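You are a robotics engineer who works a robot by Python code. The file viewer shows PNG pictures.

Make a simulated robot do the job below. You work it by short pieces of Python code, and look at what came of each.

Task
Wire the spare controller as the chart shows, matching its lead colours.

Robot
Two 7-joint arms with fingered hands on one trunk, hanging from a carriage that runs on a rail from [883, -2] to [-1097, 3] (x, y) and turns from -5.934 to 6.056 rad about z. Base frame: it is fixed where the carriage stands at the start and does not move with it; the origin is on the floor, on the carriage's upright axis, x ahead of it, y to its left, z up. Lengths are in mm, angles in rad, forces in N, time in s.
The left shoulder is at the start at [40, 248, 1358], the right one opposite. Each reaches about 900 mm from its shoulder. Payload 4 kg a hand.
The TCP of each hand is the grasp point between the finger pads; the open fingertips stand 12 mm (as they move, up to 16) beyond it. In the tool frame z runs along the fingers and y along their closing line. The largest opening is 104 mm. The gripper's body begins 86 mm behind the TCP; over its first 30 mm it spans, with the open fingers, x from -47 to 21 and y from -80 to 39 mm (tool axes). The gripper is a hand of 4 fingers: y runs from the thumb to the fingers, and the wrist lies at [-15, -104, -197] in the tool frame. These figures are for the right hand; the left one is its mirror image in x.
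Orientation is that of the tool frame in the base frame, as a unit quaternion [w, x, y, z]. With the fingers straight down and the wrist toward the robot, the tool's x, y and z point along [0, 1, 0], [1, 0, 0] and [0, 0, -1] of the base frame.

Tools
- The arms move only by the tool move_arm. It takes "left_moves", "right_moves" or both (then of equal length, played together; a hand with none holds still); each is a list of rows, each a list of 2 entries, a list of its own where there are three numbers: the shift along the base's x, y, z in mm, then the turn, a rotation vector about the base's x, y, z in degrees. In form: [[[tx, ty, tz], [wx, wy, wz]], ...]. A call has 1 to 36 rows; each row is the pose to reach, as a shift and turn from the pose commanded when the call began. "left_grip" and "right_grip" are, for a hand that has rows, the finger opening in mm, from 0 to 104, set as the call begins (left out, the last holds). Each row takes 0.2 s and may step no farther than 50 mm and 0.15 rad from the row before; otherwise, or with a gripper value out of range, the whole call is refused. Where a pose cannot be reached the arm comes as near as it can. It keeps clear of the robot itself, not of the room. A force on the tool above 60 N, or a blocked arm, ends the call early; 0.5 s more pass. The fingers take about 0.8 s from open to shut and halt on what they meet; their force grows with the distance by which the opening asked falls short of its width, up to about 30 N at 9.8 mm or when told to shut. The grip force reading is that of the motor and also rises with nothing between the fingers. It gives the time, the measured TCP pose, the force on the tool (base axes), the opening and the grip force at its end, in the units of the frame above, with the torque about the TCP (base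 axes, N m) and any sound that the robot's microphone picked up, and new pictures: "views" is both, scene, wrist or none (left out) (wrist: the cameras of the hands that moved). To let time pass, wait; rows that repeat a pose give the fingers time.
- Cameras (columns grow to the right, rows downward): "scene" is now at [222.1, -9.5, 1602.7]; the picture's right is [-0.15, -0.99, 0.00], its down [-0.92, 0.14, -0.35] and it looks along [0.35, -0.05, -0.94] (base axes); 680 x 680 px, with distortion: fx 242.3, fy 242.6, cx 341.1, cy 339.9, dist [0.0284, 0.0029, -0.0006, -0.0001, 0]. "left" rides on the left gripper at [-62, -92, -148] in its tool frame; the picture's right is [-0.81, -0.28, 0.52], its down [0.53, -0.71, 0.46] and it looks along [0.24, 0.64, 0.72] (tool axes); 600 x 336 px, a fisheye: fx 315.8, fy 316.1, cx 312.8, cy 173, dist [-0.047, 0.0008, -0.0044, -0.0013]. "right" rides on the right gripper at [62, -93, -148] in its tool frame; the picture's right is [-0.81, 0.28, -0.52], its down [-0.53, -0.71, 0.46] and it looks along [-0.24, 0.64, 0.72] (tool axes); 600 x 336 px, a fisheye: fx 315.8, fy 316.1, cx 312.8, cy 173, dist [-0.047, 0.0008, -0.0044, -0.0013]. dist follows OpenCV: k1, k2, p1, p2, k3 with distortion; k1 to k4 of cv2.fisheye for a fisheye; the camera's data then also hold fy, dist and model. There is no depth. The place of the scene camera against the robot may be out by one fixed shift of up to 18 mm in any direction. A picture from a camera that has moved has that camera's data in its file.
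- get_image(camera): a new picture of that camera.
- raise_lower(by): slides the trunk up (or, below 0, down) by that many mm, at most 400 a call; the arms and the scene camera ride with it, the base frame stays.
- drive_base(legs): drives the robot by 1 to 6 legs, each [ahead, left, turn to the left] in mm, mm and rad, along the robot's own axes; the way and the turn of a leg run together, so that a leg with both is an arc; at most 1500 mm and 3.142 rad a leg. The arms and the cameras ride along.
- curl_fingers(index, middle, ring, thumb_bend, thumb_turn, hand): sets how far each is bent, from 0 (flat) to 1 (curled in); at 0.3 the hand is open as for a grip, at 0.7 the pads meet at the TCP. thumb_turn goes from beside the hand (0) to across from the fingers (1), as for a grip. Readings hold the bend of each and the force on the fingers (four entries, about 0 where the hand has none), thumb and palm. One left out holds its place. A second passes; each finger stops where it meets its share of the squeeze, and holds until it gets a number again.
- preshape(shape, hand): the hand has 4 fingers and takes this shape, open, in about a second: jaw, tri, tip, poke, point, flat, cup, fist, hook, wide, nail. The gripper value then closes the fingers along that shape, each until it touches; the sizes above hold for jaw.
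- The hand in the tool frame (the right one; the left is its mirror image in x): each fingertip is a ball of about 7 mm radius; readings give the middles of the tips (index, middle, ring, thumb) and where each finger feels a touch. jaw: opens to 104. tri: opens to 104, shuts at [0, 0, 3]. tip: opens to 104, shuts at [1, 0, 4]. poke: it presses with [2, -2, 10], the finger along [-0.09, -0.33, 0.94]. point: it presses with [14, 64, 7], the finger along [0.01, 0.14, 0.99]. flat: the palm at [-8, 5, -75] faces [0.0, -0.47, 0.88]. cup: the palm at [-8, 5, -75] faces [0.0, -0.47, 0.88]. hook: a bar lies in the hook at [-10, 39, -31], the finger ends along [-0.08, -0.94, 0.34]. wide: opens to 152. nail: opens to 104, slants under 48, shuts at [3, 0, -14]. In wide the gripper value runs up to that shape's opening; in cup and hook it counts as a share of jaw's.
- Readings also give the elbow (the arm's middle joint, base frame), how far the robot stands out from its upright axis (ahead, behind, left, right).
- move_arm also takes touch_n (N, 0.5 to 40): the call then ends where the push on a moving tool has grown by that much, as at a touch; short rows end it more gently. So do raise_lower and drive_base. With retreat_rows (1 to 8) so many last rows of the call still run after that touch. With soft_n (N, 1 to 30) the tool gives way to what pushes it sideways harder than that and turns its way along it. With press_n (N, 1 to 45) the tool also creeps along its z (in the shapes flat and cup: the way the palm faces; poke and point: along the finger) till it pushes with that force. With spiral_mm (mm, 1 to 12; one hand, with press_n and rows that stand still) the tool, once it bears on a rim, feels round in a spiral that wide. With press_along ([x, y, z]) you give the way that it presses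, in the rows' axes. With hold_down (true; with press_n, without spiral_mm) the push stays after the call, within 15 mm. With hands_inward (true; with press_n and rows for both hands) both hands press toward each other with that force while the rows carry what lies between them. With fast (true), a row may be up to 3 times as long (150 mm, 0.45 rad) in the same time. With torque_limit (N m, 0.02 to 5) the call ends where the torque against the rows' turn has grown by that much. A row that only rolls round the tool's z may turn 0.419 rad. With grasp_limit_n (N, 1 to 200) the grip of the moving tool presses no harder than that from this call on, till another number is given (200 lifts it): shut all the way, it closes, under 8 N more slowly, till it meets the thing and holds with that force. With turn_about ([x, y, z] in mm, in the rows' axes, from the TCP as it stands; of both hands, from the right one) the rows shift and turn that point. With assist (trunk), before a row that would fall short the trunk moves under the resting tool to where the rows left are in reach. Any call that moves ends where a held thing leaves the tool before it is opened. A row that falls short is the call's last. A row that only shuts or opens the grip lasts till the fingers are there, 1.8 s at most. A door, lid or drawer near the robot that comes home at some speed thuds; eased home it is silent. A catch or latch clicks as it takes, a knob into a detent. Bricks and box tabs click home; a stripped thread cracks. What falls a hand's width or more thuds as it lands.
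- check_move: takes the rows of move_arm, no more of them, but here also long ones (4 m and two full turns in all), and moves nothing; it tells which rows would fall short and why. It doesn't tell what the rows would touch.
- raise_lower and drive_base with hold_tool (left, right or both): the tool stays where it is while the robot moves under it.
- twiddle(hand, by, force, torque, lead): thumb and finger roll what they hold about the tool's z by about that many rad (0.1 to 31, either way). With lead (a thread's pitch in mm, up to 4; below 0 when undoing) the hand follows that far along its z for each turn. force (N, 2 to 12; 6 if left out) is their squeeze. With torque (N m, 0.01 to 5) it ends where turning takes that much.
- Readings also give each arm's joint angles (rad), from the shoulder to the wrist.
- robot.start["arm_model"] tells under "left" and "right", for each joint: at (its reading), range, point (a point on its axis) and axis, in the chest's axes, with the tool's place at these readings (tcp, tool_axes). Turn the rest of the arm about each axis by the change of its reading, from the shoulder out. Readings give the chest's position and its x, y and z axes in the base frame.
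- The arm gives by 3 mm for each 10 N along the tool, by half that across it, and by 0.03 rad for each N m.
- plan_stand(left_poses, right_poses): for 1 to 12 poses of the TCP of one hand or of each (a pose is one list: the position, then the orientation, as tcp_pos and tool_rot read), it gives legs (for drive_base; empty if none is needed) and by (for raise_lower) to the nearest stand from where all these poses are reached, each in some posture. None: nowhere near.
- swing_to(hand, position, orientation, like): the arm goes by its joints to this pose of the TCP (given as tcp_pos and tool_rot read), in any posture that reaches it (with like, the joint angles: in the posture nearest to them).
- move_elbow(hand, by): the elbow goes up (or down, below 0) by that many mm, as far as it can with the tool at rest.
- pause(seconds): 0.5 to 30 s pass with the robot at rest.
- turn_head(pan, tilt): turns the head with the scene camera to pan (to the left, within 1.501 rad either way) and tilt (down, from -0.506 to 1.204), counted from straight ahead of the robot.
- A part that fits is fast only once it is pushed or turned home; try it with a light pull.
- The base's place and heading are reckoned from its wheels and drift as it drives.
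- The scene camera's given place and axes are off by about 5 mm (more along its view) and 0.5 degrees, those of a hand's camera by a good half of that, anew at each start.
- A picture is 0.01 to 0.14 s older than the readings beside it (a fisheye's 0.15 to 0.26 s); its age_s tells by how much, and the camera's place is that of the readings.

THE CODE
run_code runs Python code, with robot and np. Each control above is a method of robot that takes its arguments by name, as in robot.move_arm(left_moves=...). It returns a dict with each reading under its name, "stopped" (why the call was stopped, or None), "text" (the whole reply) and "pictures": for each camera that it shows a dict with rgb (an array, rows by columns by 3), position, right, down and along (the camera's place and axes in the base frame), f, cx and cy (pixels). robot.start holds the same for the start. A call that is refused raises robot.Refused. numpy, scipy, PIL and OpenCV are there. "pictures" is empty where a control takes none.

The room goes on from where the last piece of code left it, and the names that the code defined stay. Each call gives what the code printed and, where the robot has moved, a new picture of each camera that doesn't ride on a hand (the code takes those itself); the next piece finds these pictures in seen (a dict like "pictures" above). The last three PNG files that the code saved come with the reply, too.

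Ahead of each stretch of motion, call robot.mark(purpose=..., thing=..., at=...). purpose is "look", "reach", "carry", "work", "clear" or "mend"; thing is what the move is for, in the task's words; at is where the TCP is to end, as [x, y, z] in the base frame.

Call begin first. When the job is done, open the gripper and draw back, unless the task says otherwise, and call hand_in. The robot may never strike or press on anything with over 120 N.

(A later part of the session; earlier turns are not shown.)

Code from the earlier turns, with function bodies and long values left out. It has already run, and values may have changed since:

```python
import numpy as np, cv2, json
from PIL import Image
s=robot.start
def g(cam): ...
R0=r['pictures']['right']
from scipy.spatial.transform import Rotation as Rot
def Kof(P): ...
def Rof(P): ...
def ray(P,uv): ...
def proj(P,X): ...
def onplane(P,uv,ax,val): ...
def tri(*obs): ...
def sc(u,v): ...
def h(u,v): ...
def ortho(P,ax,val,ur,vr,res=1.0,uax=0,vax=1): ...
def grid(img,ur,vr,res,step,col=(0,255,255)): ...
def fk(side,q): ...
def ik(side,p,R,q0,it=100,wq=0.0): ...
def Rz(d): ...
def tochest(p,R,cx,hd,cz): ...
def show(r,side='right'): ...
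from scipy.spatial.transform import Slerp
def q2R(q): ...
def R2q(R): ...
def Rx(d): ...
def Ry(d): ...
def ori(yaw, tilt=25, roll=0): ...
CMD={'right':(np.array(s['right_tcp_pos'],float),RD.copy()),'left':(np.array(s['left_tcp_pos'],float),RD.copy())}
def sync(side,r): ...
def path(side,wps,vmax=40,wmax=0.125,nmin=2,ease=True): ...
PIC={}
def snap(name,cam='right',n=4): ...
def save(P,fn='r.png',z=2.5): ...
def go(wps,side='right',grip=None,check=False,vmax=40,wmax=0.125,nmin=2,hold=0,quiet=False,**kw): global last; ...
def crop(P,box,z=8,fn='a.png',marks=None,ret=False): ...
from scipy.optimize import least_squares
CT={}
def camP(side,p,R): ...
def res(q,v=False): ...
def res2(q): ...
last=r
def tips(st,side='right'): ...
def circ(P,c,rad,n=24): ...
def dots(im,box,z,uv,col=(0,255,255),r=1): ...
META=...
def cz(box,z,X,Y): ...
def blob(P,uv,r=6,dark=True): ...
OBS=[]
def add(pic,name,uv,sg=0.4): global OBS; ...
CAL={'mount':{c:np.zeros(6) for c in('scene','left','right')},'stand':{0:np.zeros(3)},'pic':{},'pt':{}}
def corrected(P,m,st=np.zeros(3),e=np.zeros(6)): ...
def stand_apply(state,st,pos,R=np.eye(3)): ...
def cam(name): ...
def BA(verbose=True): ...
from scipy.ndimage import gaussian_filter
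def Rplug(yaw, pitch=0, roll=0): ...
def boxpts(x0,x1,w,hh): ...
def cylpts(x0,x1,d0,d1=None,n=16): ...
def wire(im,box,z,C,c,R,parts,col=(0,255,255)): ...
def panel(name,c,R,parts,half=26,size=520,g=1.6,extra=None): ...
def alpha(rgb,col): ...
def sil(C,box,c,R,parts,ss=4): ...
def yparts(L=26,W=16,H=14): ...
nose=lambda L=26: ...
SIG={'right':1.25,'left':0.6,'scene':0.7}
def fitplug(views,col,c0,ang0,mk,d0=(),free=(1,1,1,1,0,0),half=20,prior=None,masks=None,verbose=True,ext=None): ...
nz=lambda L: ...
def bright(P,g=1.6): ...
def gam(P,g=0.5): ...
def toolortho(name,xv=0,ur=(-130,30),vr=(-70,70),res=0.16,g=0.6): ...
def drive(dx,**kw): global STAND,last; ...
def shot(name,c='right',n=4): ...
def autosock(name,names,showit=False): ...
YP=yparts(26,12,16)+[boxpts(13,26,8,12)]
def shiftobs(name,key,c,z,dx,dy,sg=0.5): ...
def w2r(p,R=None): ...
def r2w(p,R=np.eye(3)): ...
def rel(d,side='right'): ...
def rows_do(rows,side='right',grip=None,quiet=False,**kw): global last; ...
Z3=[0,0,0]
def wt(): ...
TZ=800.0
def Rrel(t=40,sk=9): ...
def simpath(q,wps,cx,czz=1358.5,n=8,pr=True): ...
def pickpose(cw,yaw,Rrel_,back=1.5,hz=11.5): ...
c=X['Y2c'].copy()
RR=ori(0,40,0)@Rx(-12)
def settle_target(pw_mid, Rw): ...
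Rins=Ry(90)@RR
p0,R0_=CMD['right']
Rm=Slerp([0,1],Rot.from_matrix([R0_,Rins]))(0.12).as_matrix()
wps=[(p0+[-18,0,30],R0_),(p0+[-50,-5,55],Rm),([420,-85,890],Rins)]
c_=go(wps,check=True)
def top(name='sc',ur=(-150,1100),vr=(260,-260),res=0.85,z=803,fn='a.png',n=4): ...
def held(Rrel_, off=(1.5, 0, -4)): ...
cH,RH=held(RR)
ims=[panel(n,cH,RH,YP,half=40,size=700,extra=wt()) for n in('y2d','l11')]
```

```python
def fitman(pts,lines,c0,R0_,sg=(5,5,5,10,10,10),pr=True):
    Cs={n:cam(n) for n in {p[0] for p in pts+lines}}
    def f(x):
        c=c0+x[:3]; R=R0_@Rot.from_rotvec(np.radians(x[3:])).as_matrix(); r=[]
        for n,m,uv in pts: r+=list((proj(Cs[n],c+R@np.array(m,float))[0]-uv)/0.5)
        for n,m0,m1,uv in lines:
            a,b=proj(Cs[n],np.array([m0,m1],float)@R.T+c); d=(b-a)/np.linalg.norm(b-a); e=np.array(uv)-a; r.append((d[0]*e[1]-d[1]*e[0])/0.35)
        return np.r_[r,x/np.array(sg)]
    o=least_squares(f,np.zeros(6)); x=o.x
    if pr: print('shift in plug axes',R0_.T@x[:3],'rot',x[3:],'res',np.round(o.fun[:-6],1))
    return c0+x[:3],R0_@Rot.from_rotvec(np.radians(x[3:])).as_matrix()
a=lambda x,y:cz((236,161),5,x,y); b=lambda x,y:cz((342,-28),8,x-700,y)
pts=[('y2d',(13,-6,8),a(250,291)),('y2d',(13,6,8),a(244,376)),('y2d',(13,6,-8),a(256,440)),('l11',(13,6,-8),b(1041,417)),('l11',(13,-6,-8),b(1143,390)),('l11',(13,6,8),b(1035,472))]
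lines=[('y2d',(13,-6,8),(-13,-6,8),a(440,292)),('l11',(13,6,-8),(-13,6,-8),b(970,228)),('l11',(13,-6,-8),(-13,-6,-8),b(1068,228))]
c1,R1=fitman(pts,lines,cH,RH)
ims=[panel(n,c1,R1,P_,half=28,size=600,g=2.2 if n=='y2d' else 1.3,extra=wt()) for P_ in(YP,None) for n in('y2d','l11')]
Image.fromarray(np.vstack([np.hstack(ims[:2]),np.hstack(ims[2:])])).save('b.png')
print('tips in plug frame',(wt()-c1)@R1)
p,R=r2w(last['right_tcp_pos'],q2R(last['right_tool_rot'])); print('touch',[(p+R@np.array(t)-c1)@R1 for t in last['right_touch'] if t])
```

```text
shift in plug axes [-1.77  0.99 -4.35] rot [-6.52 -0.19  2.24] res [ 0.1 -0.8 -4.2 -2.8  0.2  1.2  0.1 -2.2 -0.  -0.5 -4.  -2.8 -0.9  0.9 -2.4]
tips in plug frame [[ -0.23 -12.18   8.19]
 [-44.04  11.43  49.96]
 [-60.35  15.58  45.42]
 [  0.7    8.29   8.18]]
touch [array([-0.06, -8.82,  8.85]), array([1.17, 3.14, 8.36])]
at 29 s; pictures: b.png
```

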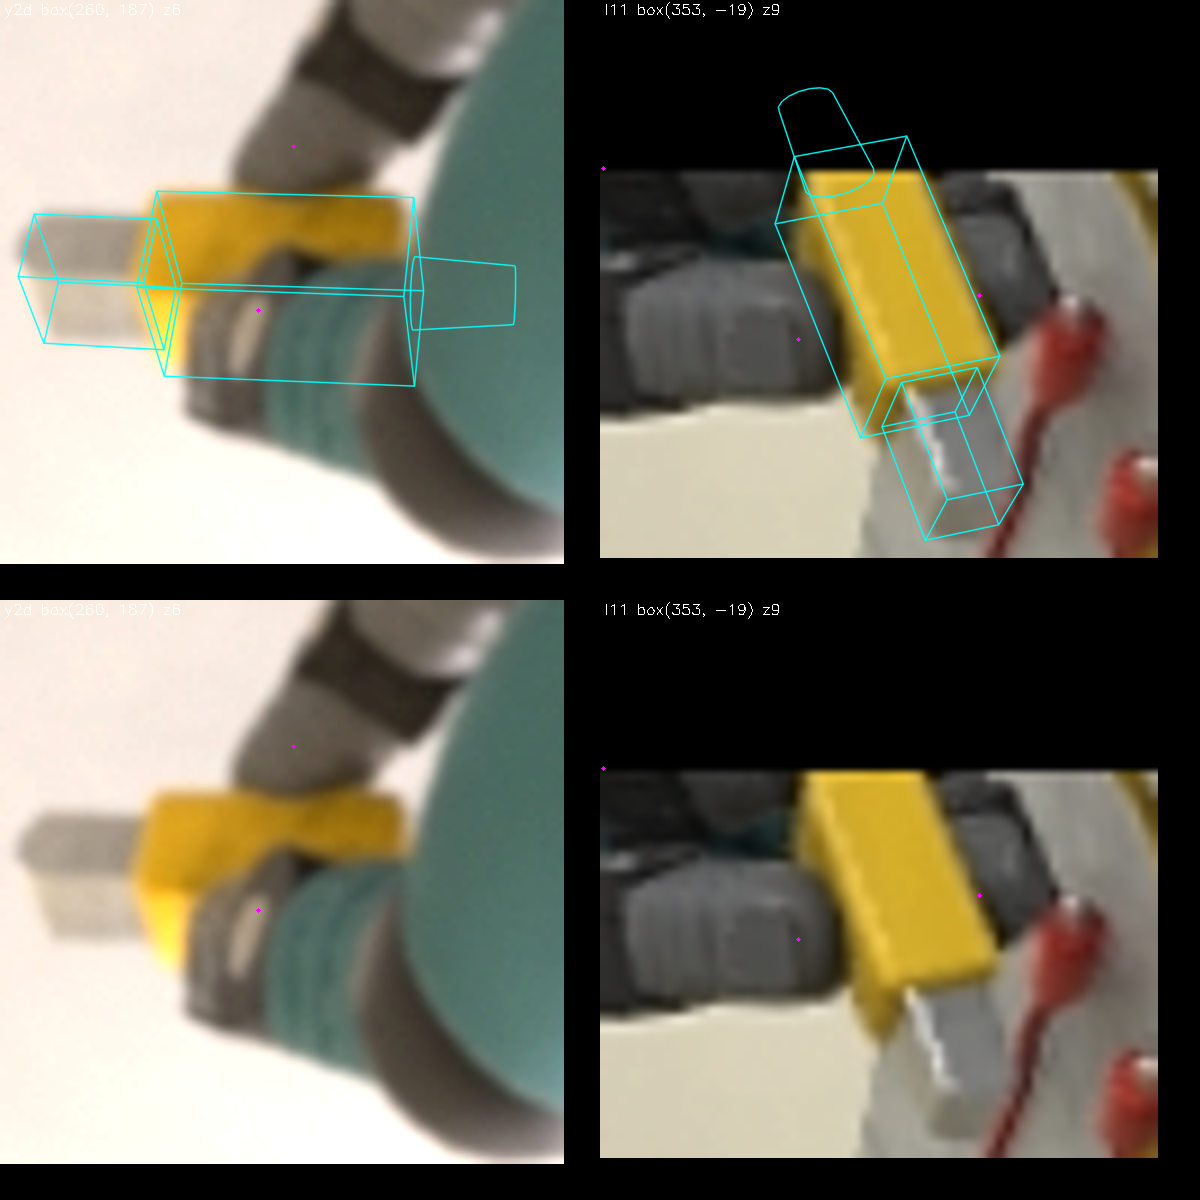

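```python
r=go([([410,-55,860],Rins)],vmax=15,grasp_limit_n=12)
shot('y2e'); shot('l12','left'); autosock('l12',['A','B','C','X']); autosock('y2e',['A','B','C','X']); BA(False)
cH,RH=held(RR,(0,0,-8))
box=(240,185,340,275)
ims=[crop(bright(PIC[n],2),box,6,ret=True) for n in('y2c','y2d','y2e')]
Image.fromarray(np.hstack(ims)).save('a.png')
Image.fromarray(panel('l12',cH+[0,-15,-10],RH,None,half=65,size=1100,g=1.4,extra=wt())).save('b.png')
```

```text
time 30.4
stopped None
right_tcp_pos [409.0, -55.3, 859.7]
right_tool_rot [-0.568, 0.705, 0.328, -0.27]
right_contact_force [0.0, 0.6, -0.8]
right_ft_torque [-0.01, 0.01, 0.02]
right_grip_width 6.0
right_gripper_force 12.6
right_bend [0.67, 1.0, 1.0, 0.67, 1.0]
right_finger forces [14.6, 0.1, 0.0, 0.1, 14.3, 0.0]
right_fingertips [[1.7, 9.9, 4.2], [-9.5, -2.9, -58.7], [-24.8, -4.0, -65.3], [-4.2, -9.9, 2.0]]
right_joint angles [0.4, 0.581, -0.995, 1.571, 1.381, -1.464, 1.377]
right_elbow [280.3, -404.8, 1105.3]
chest position [115.3, -0.4, 1358.1]
robot x, y, heading [116.8, -0.5, -0.003]
stands out [480.0, 296.0, 353.0, 488.0]
* right_touch [[0.7, 7.2, 4.1], None, None, [-2.9, -6.0, 4.8]]
* right joints allow a turn about the tool's z of [1.571, -2.443]
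cmd [410. -55. 860.] rot err deg [-0.4   0.25  0.28]
l12 A shift [-0.3  0.2]; l12 B shift [-0.2  0.2]; l12 C shift [-0.2  0.1]; l12 X shift [-0.3  0.1]; 
y2e A shift [-1.3  3. ]; y2e B shift [-1.6  3.5]; y2e C shift [-2.   3.9]; y2e X shift [-2.6  4.3]; 
cost 62.7 mount {'scene': array([-0.74, -0.08, -3.23,  1.29, -0.38, -1.99]), 'left': array([ 1.05,  1.06, -3.51,  0.69, -2.36,  1.94]), 'right': array([1.78, 3.08, 1.84, 0.82, 1.26, 3.19])} stand {0: array([0., 0., 0.]), 1: array([0.56, 0.27, 0.91])}
{'A': array([358.2 , 143.22, 838.42]), 'B': array([403.1 , 143.15, 838.4 ]), 'C': array([448.05, 143.08, 838.37]), 'IN': array([604.88, 143.25, 838.39]), 'INF': array([193.1 , 143.77, 838.17]), 'R1c': array([ 658.98, -119.36,  805.84]), 'R2c': array([ 660.77, -159.18,  805.75]), 'SUP': array([762.75, 143.13, 838.78]), 'X': array([507.95, 143.07, 838.38]), 'Y': array([552.96, 143.18, 838.27]), 'Y1c': array([556.96, -36.63, 809.42]), 'Y2c': array([557.94, -77.15, 809.77])}
at 31 s; pictures: scene, a.png, b.png
```

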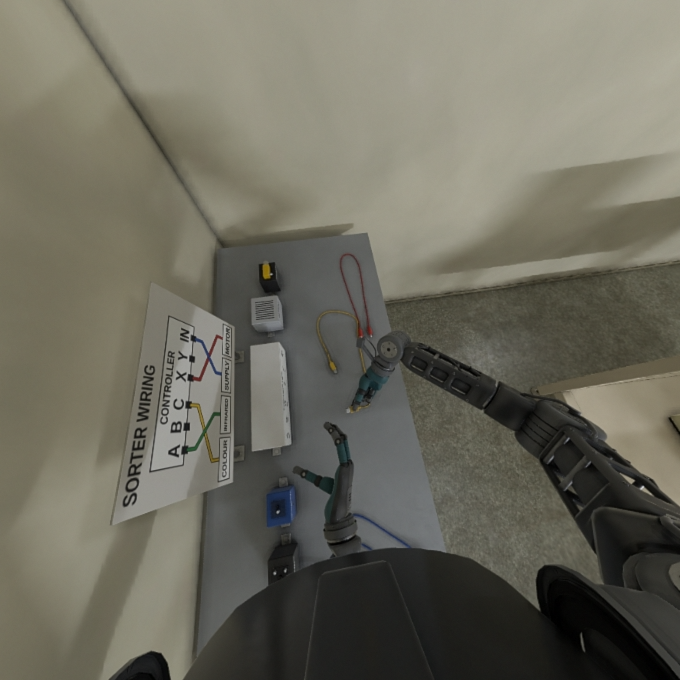

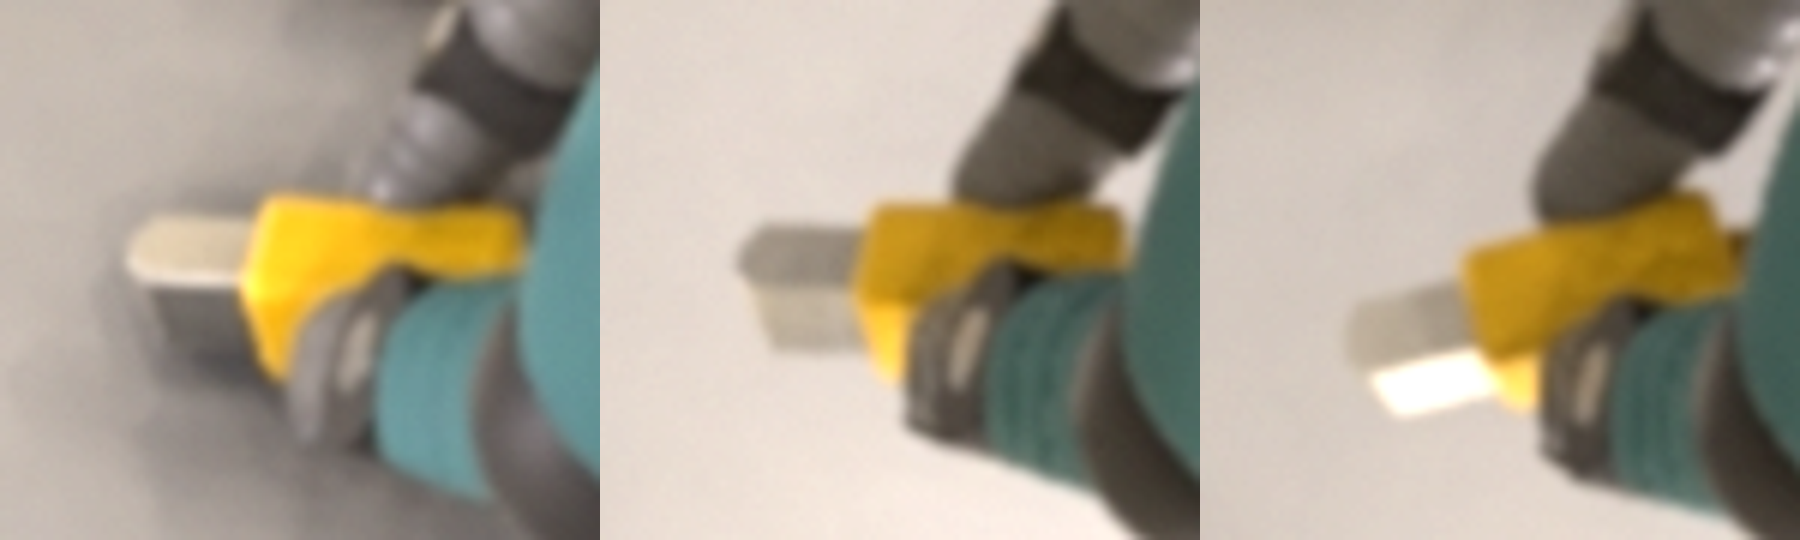

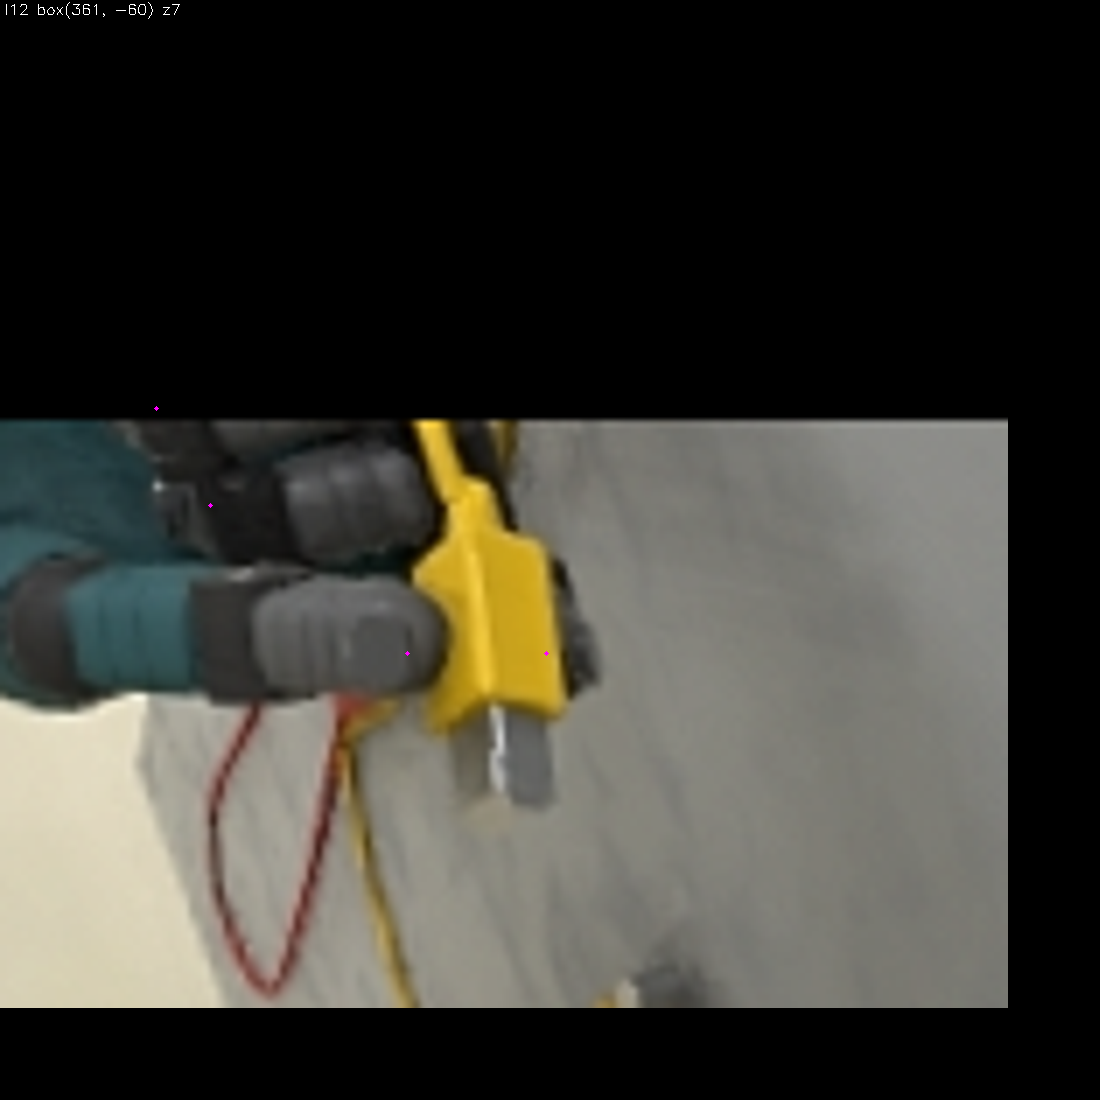

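```python
import inspect,time
def refine(name,sg=(1,1,1,5,5,5),pr=True):
    # per-picture pose from the ports whose places are known
    ob=[o for o in OBS if o[0]==name and o[1] in CAL['pt']]; c,k=META[name]
    def f(e):
        C=corrected(PIC[name],CAL['mount'][c],CAL['stand'][k],e)
        return np.r_[((proj(C,[CAL['pt'][o[1]] for o in ob])-[o[2] for o in ob])/0.25).ravel(),e/np.array(sg)]
    o=least_squares(f,np.zeros(6),loss='soft_l1',f_scale=2); CAL['pic'][name]=o.x
    if pr: print(name,'pic err',o.x,'res px',np.round(o.fun[:-6]*0.25,1))
refine('y2e'); refine('l12')
a=lambda x,y:cz((240,185),6,x-1200,y); b=lambda x,y:cz((361,-60),7,x,y)
l_,w_,h_=12.7,5.7,7.7
pts=[('y2e',(l_,-w_,h_),a(1463,256)),('y2e',(l_,w_,h_),a(1485,363)),('y2e',(l_,w_,-h_),a(1518,413)),('y2e',(-l_,-w_,h_),a(1710,189)),
('l12',(l_,w_,-h_),b(492,697)),('l12',(l_,-w_,-h_),b(568,711)),('l12',(l_,w_,h_),b(436,734)),('l12',(-l_,w_,-h_),b(470,530)),('l12',(-l_,-w_,-h_),b(544,539)),('l12',(-l_,w_,h_),b(413,571))]
cH,RH=held(RR,(1,0,-4))
c1,R1=fitman(pts,[],cH,RH,sg=(5,5,5,30,30,30))
def angs(R):
    # nose yaw (to -X positive), nose pitch (up positive), roll error from flat
    f=R[:,0]; yaw=np.degrees(np.arctan2(-f[0],f[1])); pit=np.degrees(np.arcsin(f[2])); u=R[:,2]
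    return np.round([yaw,pit,np.degrees(np.arcsin(u[2]))],1)
print(c1,angs(R1),'tips in plug frame',(wt()-c1)@R1)
ims=[panel(n,c1,R1,YP,half=30,size=700,g=2 if n=='y2e' else 1.3,extra=wt()) for n in('y2e','l12')]
Image.fromarray(np.hstack(ims)).save('b.png'); save(PIC['y2e'],'r.png',2)
```

```text
y2e pic err [ 0.56 -0.6  -0.43 -5.03  0.59 -2.46] res px [-0.   0.1 -0.   0.   0.  -0.1  0.  -0.1]
l12 pic err [ 0.07 -0.07 -0.05 -0.34  0.48  0.44] res px [ 0.  -0.  -0.  -0.  -0.1  0.   0.1  0. ]
shift in plug axes [-1.11  0.19 -3.53] rot [-20.72   2.94  20.24] res [-2.1  0.2 -1.6 -1.  -2.5 -1.6 -2.4 -0.3 -0.6 -2.1  0.3 -0.2 -2.4  0.1 -0.5 -5.6  0.5 -1.8 -0.9 -3.1]
[398.95 -53.95 859.29] [ 7.  18.8 20.6] tips in plug frame [[ -2.83 -12.88   5.9 ]
 [-42.16  12.85  51.03]
 [-55.53  22.16  47.38]
 [  1.23   7.39   8.03]]
at 31 s; pictures: b.png, r.png
```

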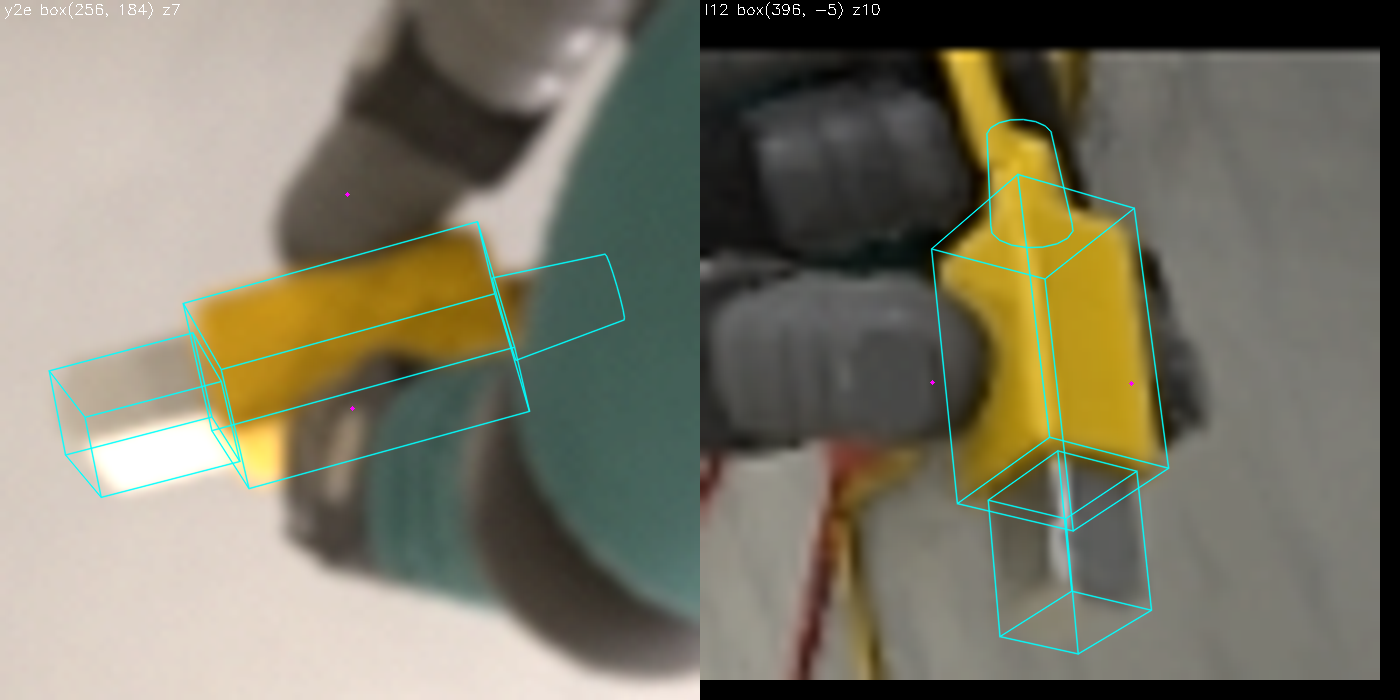

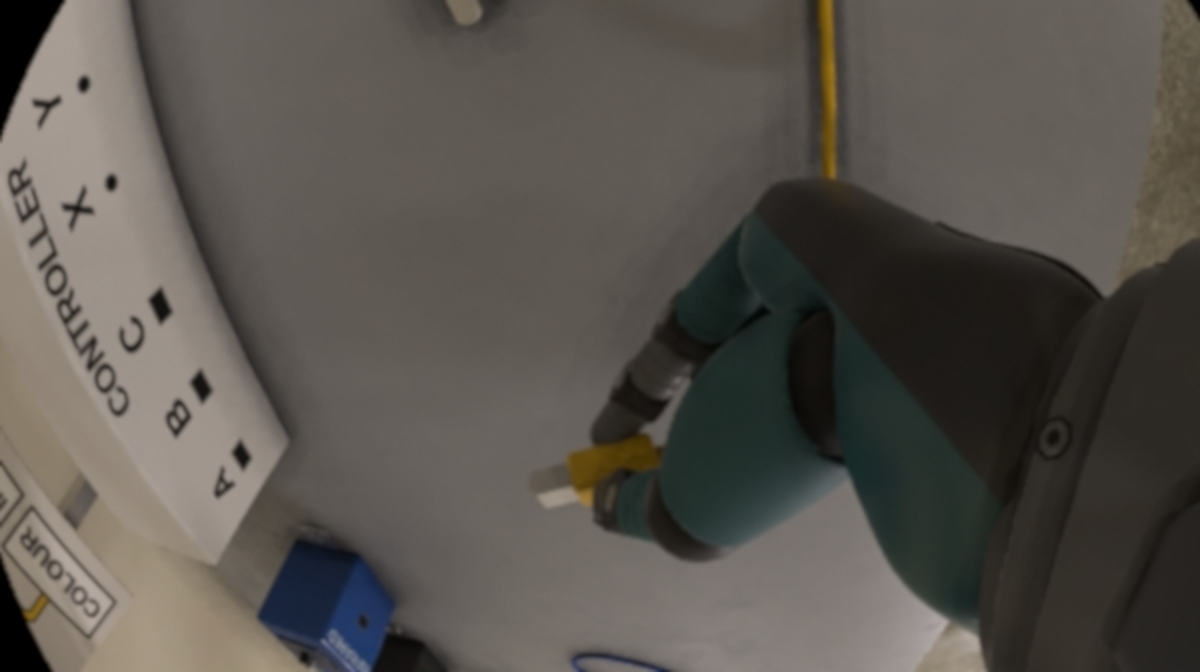

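```python
def toolw(name=None):
    # tool pose in the world as seen in a right-hand picture (or from the last readings)
    if name is None: return r2w(last['right_tcp_pos'],q2R(last['right_tool_rot']))
    C=cam(name); N=corrected(dict(R0,position=CT['right'][0],right=CT['right'][1][:,0],down=CT['right'][1][:,1],along=CT['right'][1][:,2],state=dict(s,**{'chest position':[0,0,0]})),CAL['mount']['right'])
    R=Rof(C)@Rof(N).T; return C['position']-R@N['position'],R
pt_,Rt_=toolw(); print(pt_,toolw('y2e')[0])
cT=Rt_.T@(c1-pt_); RT=Rt_.T@R1
def hand_for(cw,Rw,cT,RT):
    R=Rw@RT.T; return w2r(np.array(cw,float)-R@cT,R)
pd,Rd=hand_for([490,-90,808.3],Rplug(80),cT,RT); print(pd,Rd)
p0,R0_=CMD['right']
wps=[((p0+pd)/2*[1,1,0]+[0,0,872],Slerp([0,1],Rot.from_matrix([R0_,Rd]))(0.55).as_matrix()),(pd+[0,0,22],Rd),(pd+[0,0,9],Rd)]
c_=go(wps,check=True)
```

```text
[409.61 -54.77 859.7 ] [407.43 -54.26 860.56]
[491.69 -88.09 818.43] [[-0.55  0.61 -0.57]
 [ 0.59  0.77  0.25]
 [ 0.59 -0.2  -0.78]]
13 rows: every row is in reach
right fingertips at the last pose, as now bent (base frame): [[494.0, -79.0, 823.0], [528.0, -112.0, 869.0], [540.0, -124.0, 865.0], [486.0, -100.0, 825.0]]
at 31 s; pictures: scene
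```

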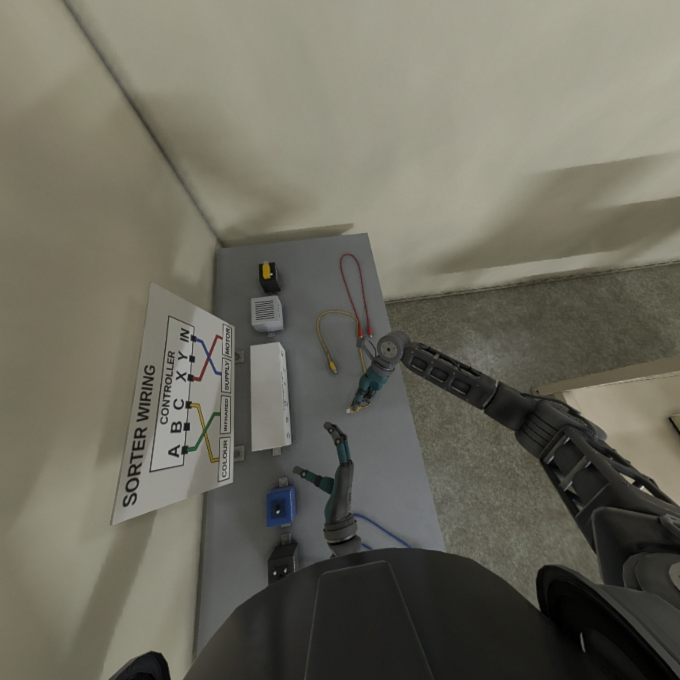

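```python
pd,Rd=hand_for([460,-85,808.3],Rplug(80),cT,RT)
robot.mark(purpose='mend',thing='yellow lead plug: set down to take a steadier grip',at=[float(v) for v in pd])
wps=[((p0+pd)/2*[1,1,0]+[0,0,866],Slerp([0,1],Rot.from_matrix([R0_,Rd]))(0.55).as_matrix()),(pd+[0,0,22],Rd),(pd+[0,0,8],Rd)]
r=go(wps)
shot('y2f'); shot('l13','left')
p,R=toolw(); c2=p+R@cT; R2=R@RT
ims=[panel(n,c2,R2,YP,half=36,size=700,g=1.5,extra=wt()) for n in('y2f','l13')]
Image.fromarray(np.hstack(ims)).save('b.png')
```

```text
time 33.6
stopped None
right_tcp_pos [461.9, -85.5, 824.4]
right_tool_rot [-0.328, 0.345, 0.879, 0.016]
right_contact_force [0.2, 0.1, 0.2]
right_ft_torque [0.03, 0.01, 0.0]
right_grip_width 4.6
right_gripper_force 11.8
right_bend [0.68, 1.0, 1.0, 0.68, 1.0]
right_finger forces [11.2, 0.1, 0.0, 0.0, 11.2, 0.0]
right_fingertips [[1.1, 8.8, 3.9], [-9.5, -2.9, -58.7], [-24.8, -4.0, -65.3], [-10.2, -11.9, 1.5]]
right_joint angles [0.332, 0.681, -0.949, 1.6, 1.414, -0.956, -0.201]
right_elbow [259.2, -433.8, 1111.3]
chest position [115.2, -0.5, 1358.7]
robot x, y, heading [116.7, -0.5, -0.003]
stands out [457.0, 296.0, 353.0, 516.0]
* right_touch [[-1.6, 6.0, 2.9], None, None, [-6.6, -7.3, 2.3]]
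* right joints allow a turn about the tool's z of [3.316, -1.92]
cmd [461.7  -83.06 826.43] rot err deg [-0.18 -0.08 -0.64]
at 34 s; pictures: scene, b.png
```

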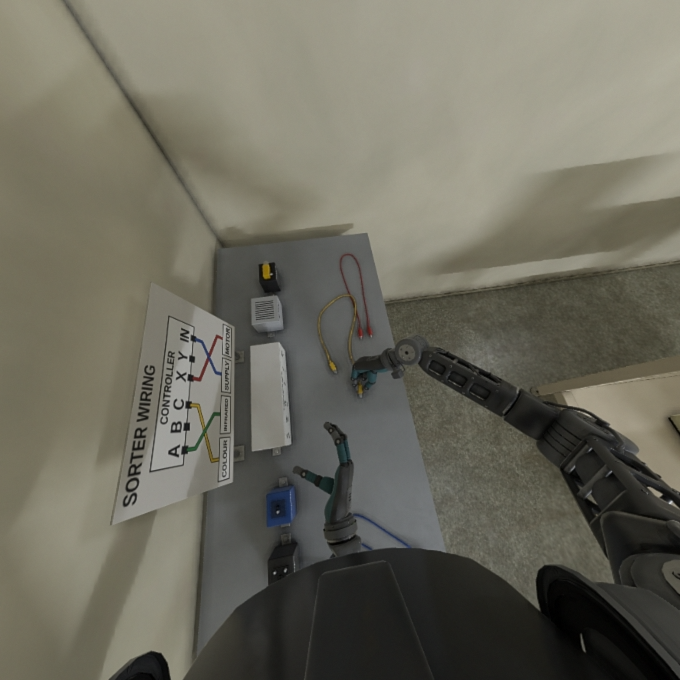

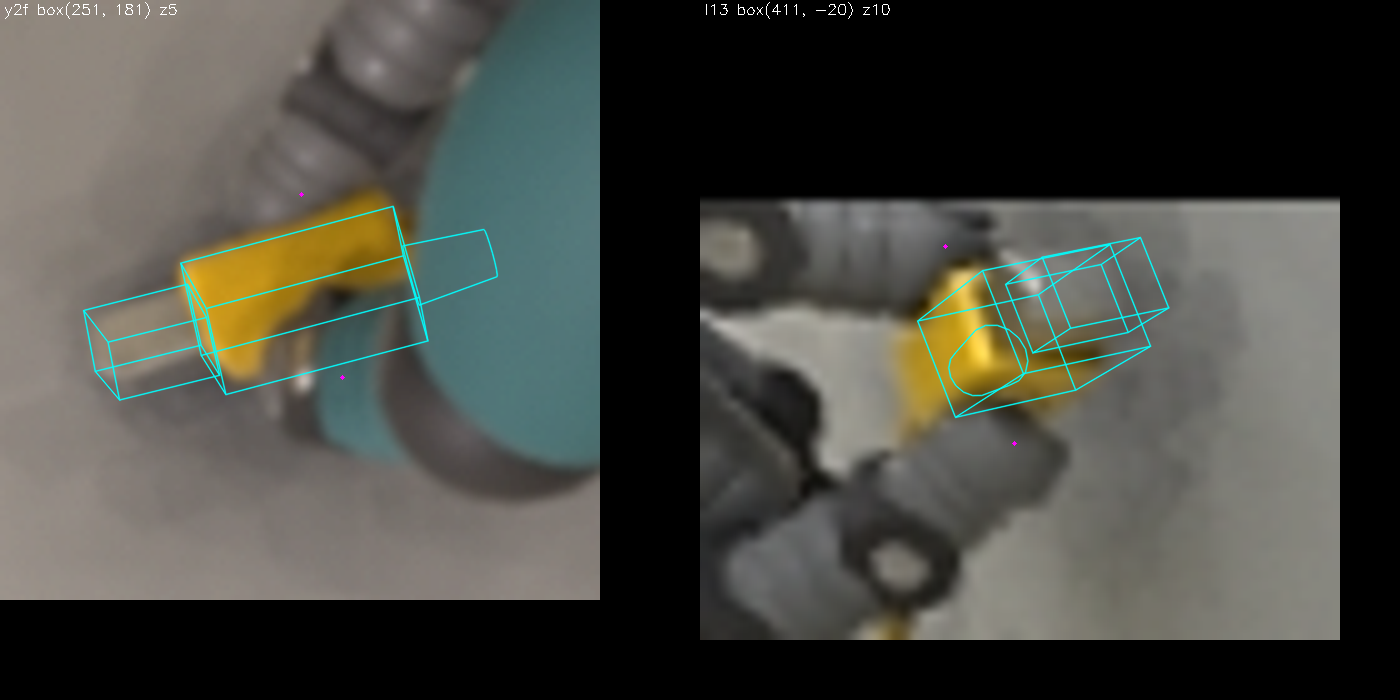

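```python
r=rows_do([([0,0,-2],Z3),([0,0,-4],Z3),([0,0,-6],Z3)],touch_n=1.5,quiet=True); print(r['stopped'],r['right_tcp_pos'],r['right_contact_force'])
r=rows_do([(Z3,Z3),(Z3,Z3),([0,0,2],Z3)],grip=30,grasp_limit_n=200,quiet=True)
p0,R0_=CMD['right']
RR=ori(0,12,-8)
Rg=Rz(85)@RR
r=go([(p0+[2,0,16],R0_),(np.array([462,-85,848]),Rg)],vmax=15,wmax=0.11,quiet=True)
r=robot.preshape(shape='tri',hand='right'); last=r; show(r)
shot('y2g'); shot('l14','left'); autosock('l14',['A','B','C','X']); autosock('y2g',['A','B','C']); refine('y2g'); refine('l14')
save(PIC['y2g'],'r.png',2)
c=np.array([460,-85,808.]); ims=[panel(n,c,Rplug(80),YP,half=40,size=700,g=1.5,extra=wt()) for n in('y2g','l14')]
Image.fromarray(np.hstack(ims)).save('b.png')
```

```text
None [460.9, -84.5, 820.3] [0.5, -0.9, 0.6]
time 39.8
stopped None
right_tcp_pos [462.4, -85.6, 847.8]
right_tool_rot [-0.102, 0.041, 0.991, 0.073]
right_contact_force [0.5, 0.1, -0.3]
right_ft_torque [-0.04, 0.02, -0.03]
right_grip_width 93.2
right_gripper_force 0.1
right_bend [0.33, 0.35, 0.95, 0.35, 0.98]
right_finger forces [0.1, 0.0, 0.0, 0.0, 0.0, 0.0]
right_fingertips [[6.4, 53.8, 4.0], [-9.4, 52.8, 4.1], [-25.2, -7.9, -56.1], [0.0, -58.7, 1.5]]
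right_joint angles [0.325, 0.737, -0.946, 1.728, 1.48, -0.951, -0.955]
right_elbow [254.4, -448.5, 1119.9]
chest position [115.3, -0.5, 1358.7]
robot x, y, heading [116.7, -0.5, -0.003]
stands out [445.0, 296.0, 353.0, 530.0]
l14 A shift [-0.3 -0.2]; l14 B shift [-0.2 -0.2]; l14 C shift [-0.2 -0.2]; l14 X shift [-0.1 -0.3]; 
y2g A shift [0.3 0.7]; y2g B shift [0.3 0.6]; y2g C shift [0.3 0.6]; 
y2g pic err [-0.14  0.01  0.13  1.11  1.52  0.83] res px [-0. -0. -0. -0. -0.  0.]
l14 pic err [-0.12 -0.   -0.13 -0.42 -0.26  0.92] res px [ 0.  0. -0. -0. -0. -0. -0.  0.]
at 40 s; pictures: scene, r.png, b.png
```

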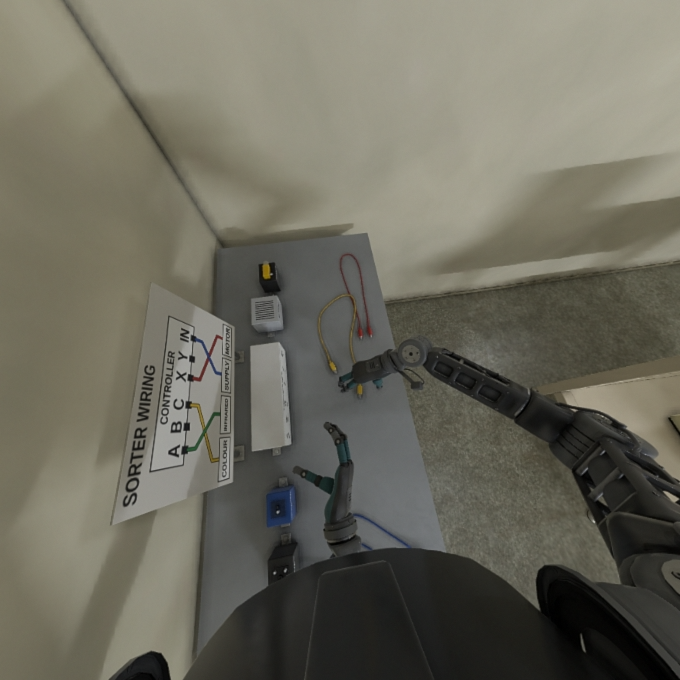

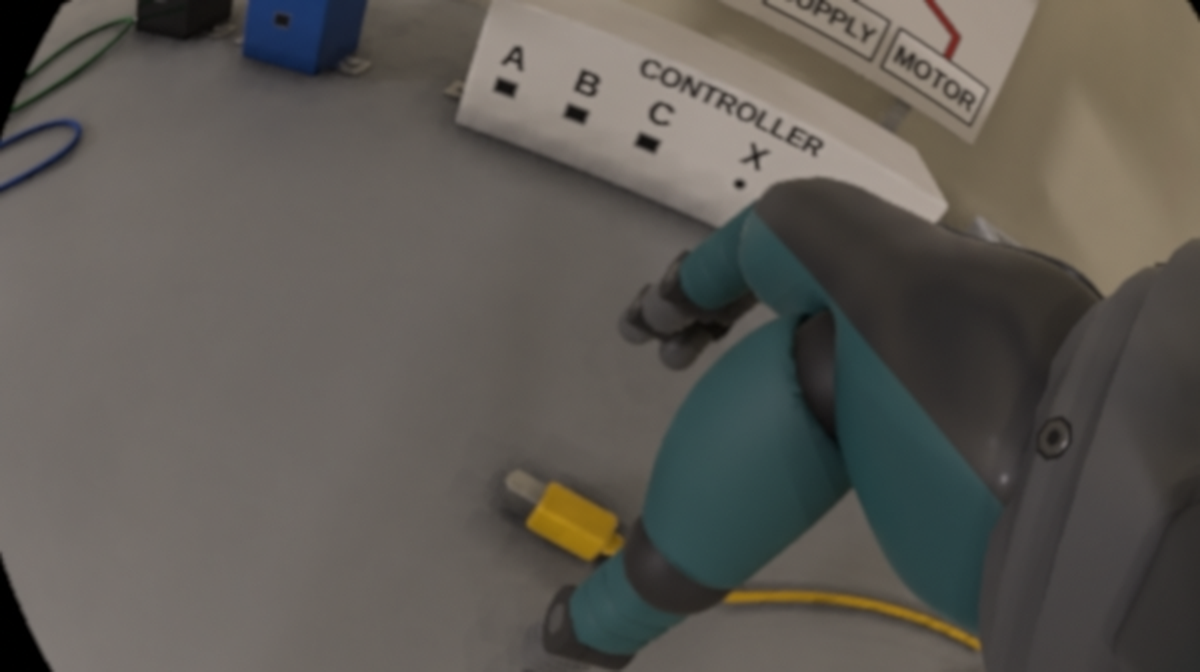

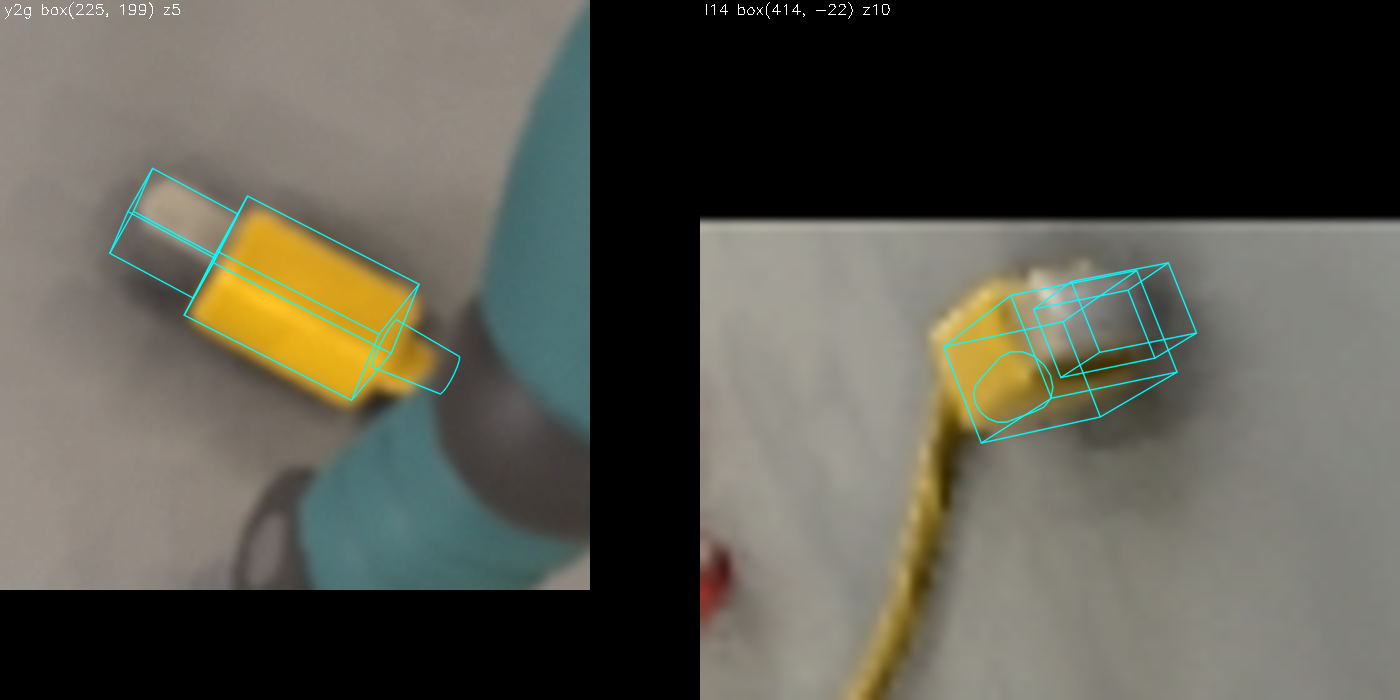

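```python
def polymask(uv,xx,yy):
    m=uv.mean(0); e=np.roll(uv,-1,0)-uv; n=np.c_[e[:,1],-e[:,0]]; n/=np.linalg.norm(n,axis=1)[:,None]+1e-12; n*=np.sign(((uv-m)*n).sum(1))[:,None]
    d=(xx[...,None]*n[:,0]+yy[...,None]*n[:,1]-(uv*n).sum(1)).max(-1); return np.clip(0.5-d*2,0,1)
def hullmask(C,pts,xx,yy):
    uv=proj(C,pts); return polymask(uv[cv2.convexHull(uv.astype(np.float32),returnPoints=False)[:,0]],xx,yy)
def layers(C,box,c,R,d,kind):
    x0,y0,x1,y1=box; yy,xx=np.mgrid[y0:y1:.5,x0:x1:.5]; xx=xx-.25; yy=yy-.25
    v=R.T@(C['position']-c); W=lambda p:np.array(p,float)@R.T+c
    if kind=='flat':
        L,Wd,H=d; hs=np.array([L,Wd,H])/2; body=hullmask(C,W(boxpts(-L/2,L/2,Wd,H)),xx,yy); fs=[]
        for ax in range(3):
            if abs(v[ax])>hs[ax]:
                o=[i for i in range(3) if i!=ax]; q=np.zeros((4,3)); q[:,ax]=np.sign(v[ax])*hs[ax]; q[:,o[0]]=np.array([1,1,-1,-1])*hs[o[0]]; q[:,o[1]]=np.array([1,-1,-1,1])*hs[o[1]]
                fs.append(polymask(proj(C,W(q)),xx,yy)+1e-6)
        tot=sum(fs); fs=[body*f/tot for f in fs]
        nose=hullmask(C,W(np.vstack([boxpts(L/2,L/2+10.5,8,12),boxpts(L/2,L/2+13,4.5,8.5)])),xx,yy); rel_=hullmask(C,W(cylpts(-L/2-9,-L/2,7,7.5)),xx,yy)
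    else:
        L,D=d; body=hullmask(C,W(cylpts(-L/2,L/2,D)),xx,yy); fs=[body]
        nose=hullmask(C,W(cylpts(L/2,L/2+10,5.5)),xx,yy); rel_=hullmask(C,W(cylpts(-L/2-9,-L/2,5,7)),xx,yy)
    if v[0]>L/2: fs=[f*(1-nose) for f in fs]
    rel_=rel_*(1-body)
    return [f.reshape(f.shape[0]//2,2,-1,2).mean((1,3)) for f in fs+[rel_]]
def fit2(views,col,c0,R0_,d0,kind='flat',free=(1,1,1,1,1,1),fitd=False,sg=(4,4,4,15,15,15),excl=None,pr=True,half=21):
    D=[]
    for n in views:
        C=cam(n); u,v=proj(C,c0)[0]; px=C['f']/np.linalg.norm(c0-C['position']); hp=int(half*px)+2; Hh,Ww=C['rgb'].shape[:2]
        box=(max(0,int(u)-hp),max(0,int(v)-hp),min(Ww,int(u)+hp),min(Hh,int(v)+hp)); rgb=C['rgb'][box[1]:box[3],box[0]:box[2]].astype(float)
        a=alpha(rgb,col); a=np.maximum(a-max(0,np.percentile(a,30)),0); a/=np.percentile(a,97); w=np.ones(a.shape)
        yy,xx=np.mgrid[box[1]:box[3],box[0]:box[2]].astype(float)
        w*=1-hullmask(C,cylpts(-45,-d0[0]/2-6,16,12)@R0_.T+c0,xx,yy)*(1-hullmask(C,boxpts(-d0[0]/2-1,20,d0[1]+3,d0[-1]+3)@R0_.T+c0,xx,yy))
        if excl and n in excl:
            for poly in excl[n]:
                m=np.zeros(a.shape,np.uint8); cv2.fillPoly(m,[np.round(np.array(poly)-box[:2]).astype(np.int32)],1); w*=1-m
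        D.append((C,box,a,SIG[META[n][0]],w))
    free=np.array(free,bool); nf=free.sum()
    def un(x):
        p=np.zeros(6); p[free]=x[:nf]; return p,c0+p[:3],Rot.from_rotvec(np.radians(p[3:])).as_matrix()@R0_,(np.array(d0)+x[nf:] if fitd else d0)
    def f(x):
        p,c,R,d=un(x); r=[p/np.array(sg)*0.3]
        for C,box,a,sgm,w in D:
            A=np.array([(gaussian_filter(l,sgm)*w).ravel() for l in layers(C,box,c,R,d,kind)]).T; b=(a*w).ravel()
            k=np.linalg.solve(A.T@A+0.5*np.eye(A.shape[1]),A.T@b+0.35); r.append(A@np.maximum(k,0.2)-b)
        return np.concatenate(r)
    n=nf+(len(d0) if fitd else 0); scl=np.r_[np.array([1,1,1,4,4,4.])[free],np.ones(n-nf)]
    o=least_squares(lambda x:f((x-10)*scl),np.full(n,10.),diff_step=0.008,loss='soft_l1',f_scale=0.15,max_nfev=30)
    p,c,R,d=un((o.x-10)*scl)
    if pr: print('c',c,'moved',p,'dims',d,'cost',round(o.cost,1))
    return c,R,d
c,R,d=fit2(['y2g','l14'],'y',np.array([460.3,-86.5,808.2]),Rplug(79),(25.5,11.7,15.6),fitd=True,free=(1,1,1,0,0,1))
for v in(['y1d','l4'],['l1','l2','R0']): fit2(v,'y',CAL['pt']['Y1c'].copy(),Rplug(91),(25.5,11.7,15.6),fitd=True,free=(1,1,1,0,0,1))
ims=[panel(n,c,R,yparts(*d)+[boxpts(d[0]/2,d[0]/2+13,8,12)],half=32,size=700,g=1.5) for n in('y2g','l14')]
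Image.fromarray(np.hstack(ims)).save('b.png')
```

```text
c [460.5  -87.08 809.22] moved [ 0.2  -0.58  1.02  0.    0.   -0.75] dims [25.39 11.31 15.19] cost 4.3
c [556.75 -36.1  808.74] moved [-0.21  0.53 -0.68  0.    0.    1.33] dims [24.79 11.36 16.37] cost 5.6
c [556.35 -36.69 809.65] moved [-0.61 -0.06  0.23  0.    0.    1.38] dims [25.74 12.07 13.48] cost 4.9
at 40 s; pictures: b.png
```

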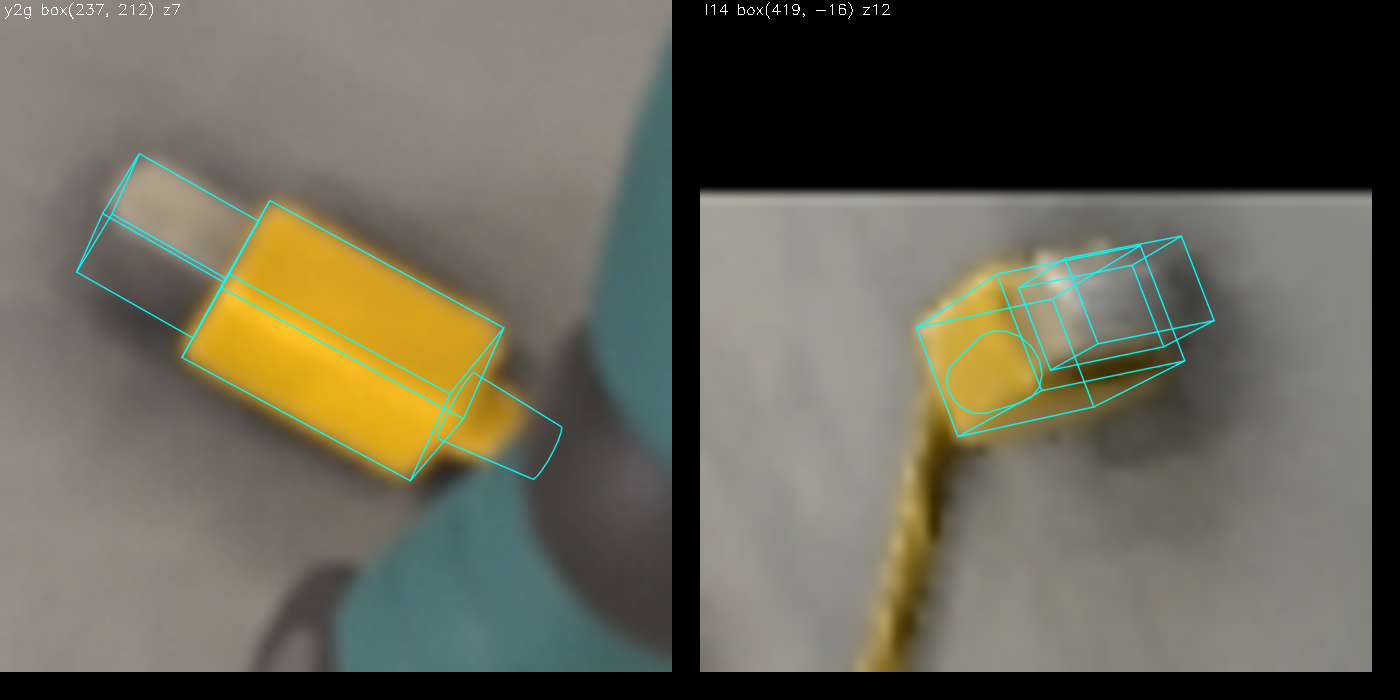

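```python
Image.fromarray(toolortho('l10',3)).save('a.png')
cP,yawP=c.copy(),78.3
RR=ori(0,12,-8)
def tripose(cw,yaw,Rrel_,thz=11.0,ax=0.0,side=0.0):
    # closed tips: thumb (0,-9.7,2.2), fingers (.,11.2,4.7); thumb centre at table+thz, pinch centred on the plug
    R=Rz(yaw)@Rrel_; f=Rz(yaw)@[0,1,0]; n=Rz(yaw)@[1,0,0]
    m=R@np.array([0,0.7,3.4]); th=R@np.array([0,-9.7,2.2])
    p=np.array([cw[0],cw[1],0])+f*ax+n*side-m*[1,1,0]; p[2]=TZ+thz-th[2]
    return w2r(p,R)
TZ=800.3
pg,Rg=tripose(cP,yawP,RR); print(pg)
robot.mark(purpose='reach',thing='yellow lead plug',at=[float(v) for v in pg])
r=go([(pg+[0,0,17],Rg)],grip=22,vmax=5,hold=1)
shot('y2h'); shot('l15','left'); autosock('l15',['A','B','C','X']); autosock('y2h',['A','B','C']); refine('y2h'); refine('l15')
print('tips in plug frame',(wt()-cP)@Rplug(yawP))
ims=[panel(n,cP,Rplug(yawP),YP,half=40,size=700,g=1.5,extra=wt()) for n in('y2h','l15')]
Image.fromarray(np.hstack(ims)).save('b.png')
```

```text
[460.32 -88.94 814.78]
time 41.4
stopped None
right_tcp_pos [460.4, -89.9, 831.5]
right_tool_rot [-0.097, 0.095, 0.988, 0.077]
right_contact_force [-0.3, -0.2, 0.1]
right_ft_torque [-0.01, 0.02, -0.02]
right_grip_width 27.8
right_gripper_force 7.4
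right_bend [0.61, 0.61, 0.95, 0.58, 1.0]
right_finger forces [0.1, 0.0, 0.0, 0.0, 0.1, 0.0]
right_fingertips [[8.0, 18.9, 3.9], [-9.2, 18.9, 4.4], [-25.2, -7.9, -56.1], [-0.1, -23.7, 2.6]]
right_joint angles [0.265, 0.752, -0.934, 1.731, 1.438, -0.85, -0.899]
right_elbow [236.8, -453.1, 1118.3]
chest position [115.3, -0.5, 1358.7]
robot x, y, heading [116.7, -0.5, -0.003]
stands out [428.0, 296.0, 353.0, 534.0]
* right joints allow a turn about the tool's z of [2.793, -2.793]
cmd [460.32 -88.94 831.78] rot err deg [-0.31  0.07 -0.04]
l15 A shift [-0.3 -0.2]; l15 B shift [-0.2 -0.2]; l15 C shift [-0.2 -0.2]; l15 X shift [-0.2 -0.3]; 
y2h A shift [ 0.1 -0.3]; y2h B shift [ 0.1 -0.4]; y2h C shift [ 0.1 -0.5]; 
y2h pic err [ 0.01 -0.16 -0.07 -1.1   0.97 -0.46] res px [-0. -0. -0.  0.  0.  0.]
l15 pic err [-0.12  0.   -0.14 -0.44 -0.21  0.91] res px [ 0.  0.  0. -0.  0. -0. -0.  0.]
tips in plug frame [[  7.64 -16.94  22.68]
 [ -9.08 -17.48  18.64]
 [-37.29  16.57  70.41]
 [ -0.52  25.22  16.57]]
at 41 s; pictures: scene, a.png, b.png
```

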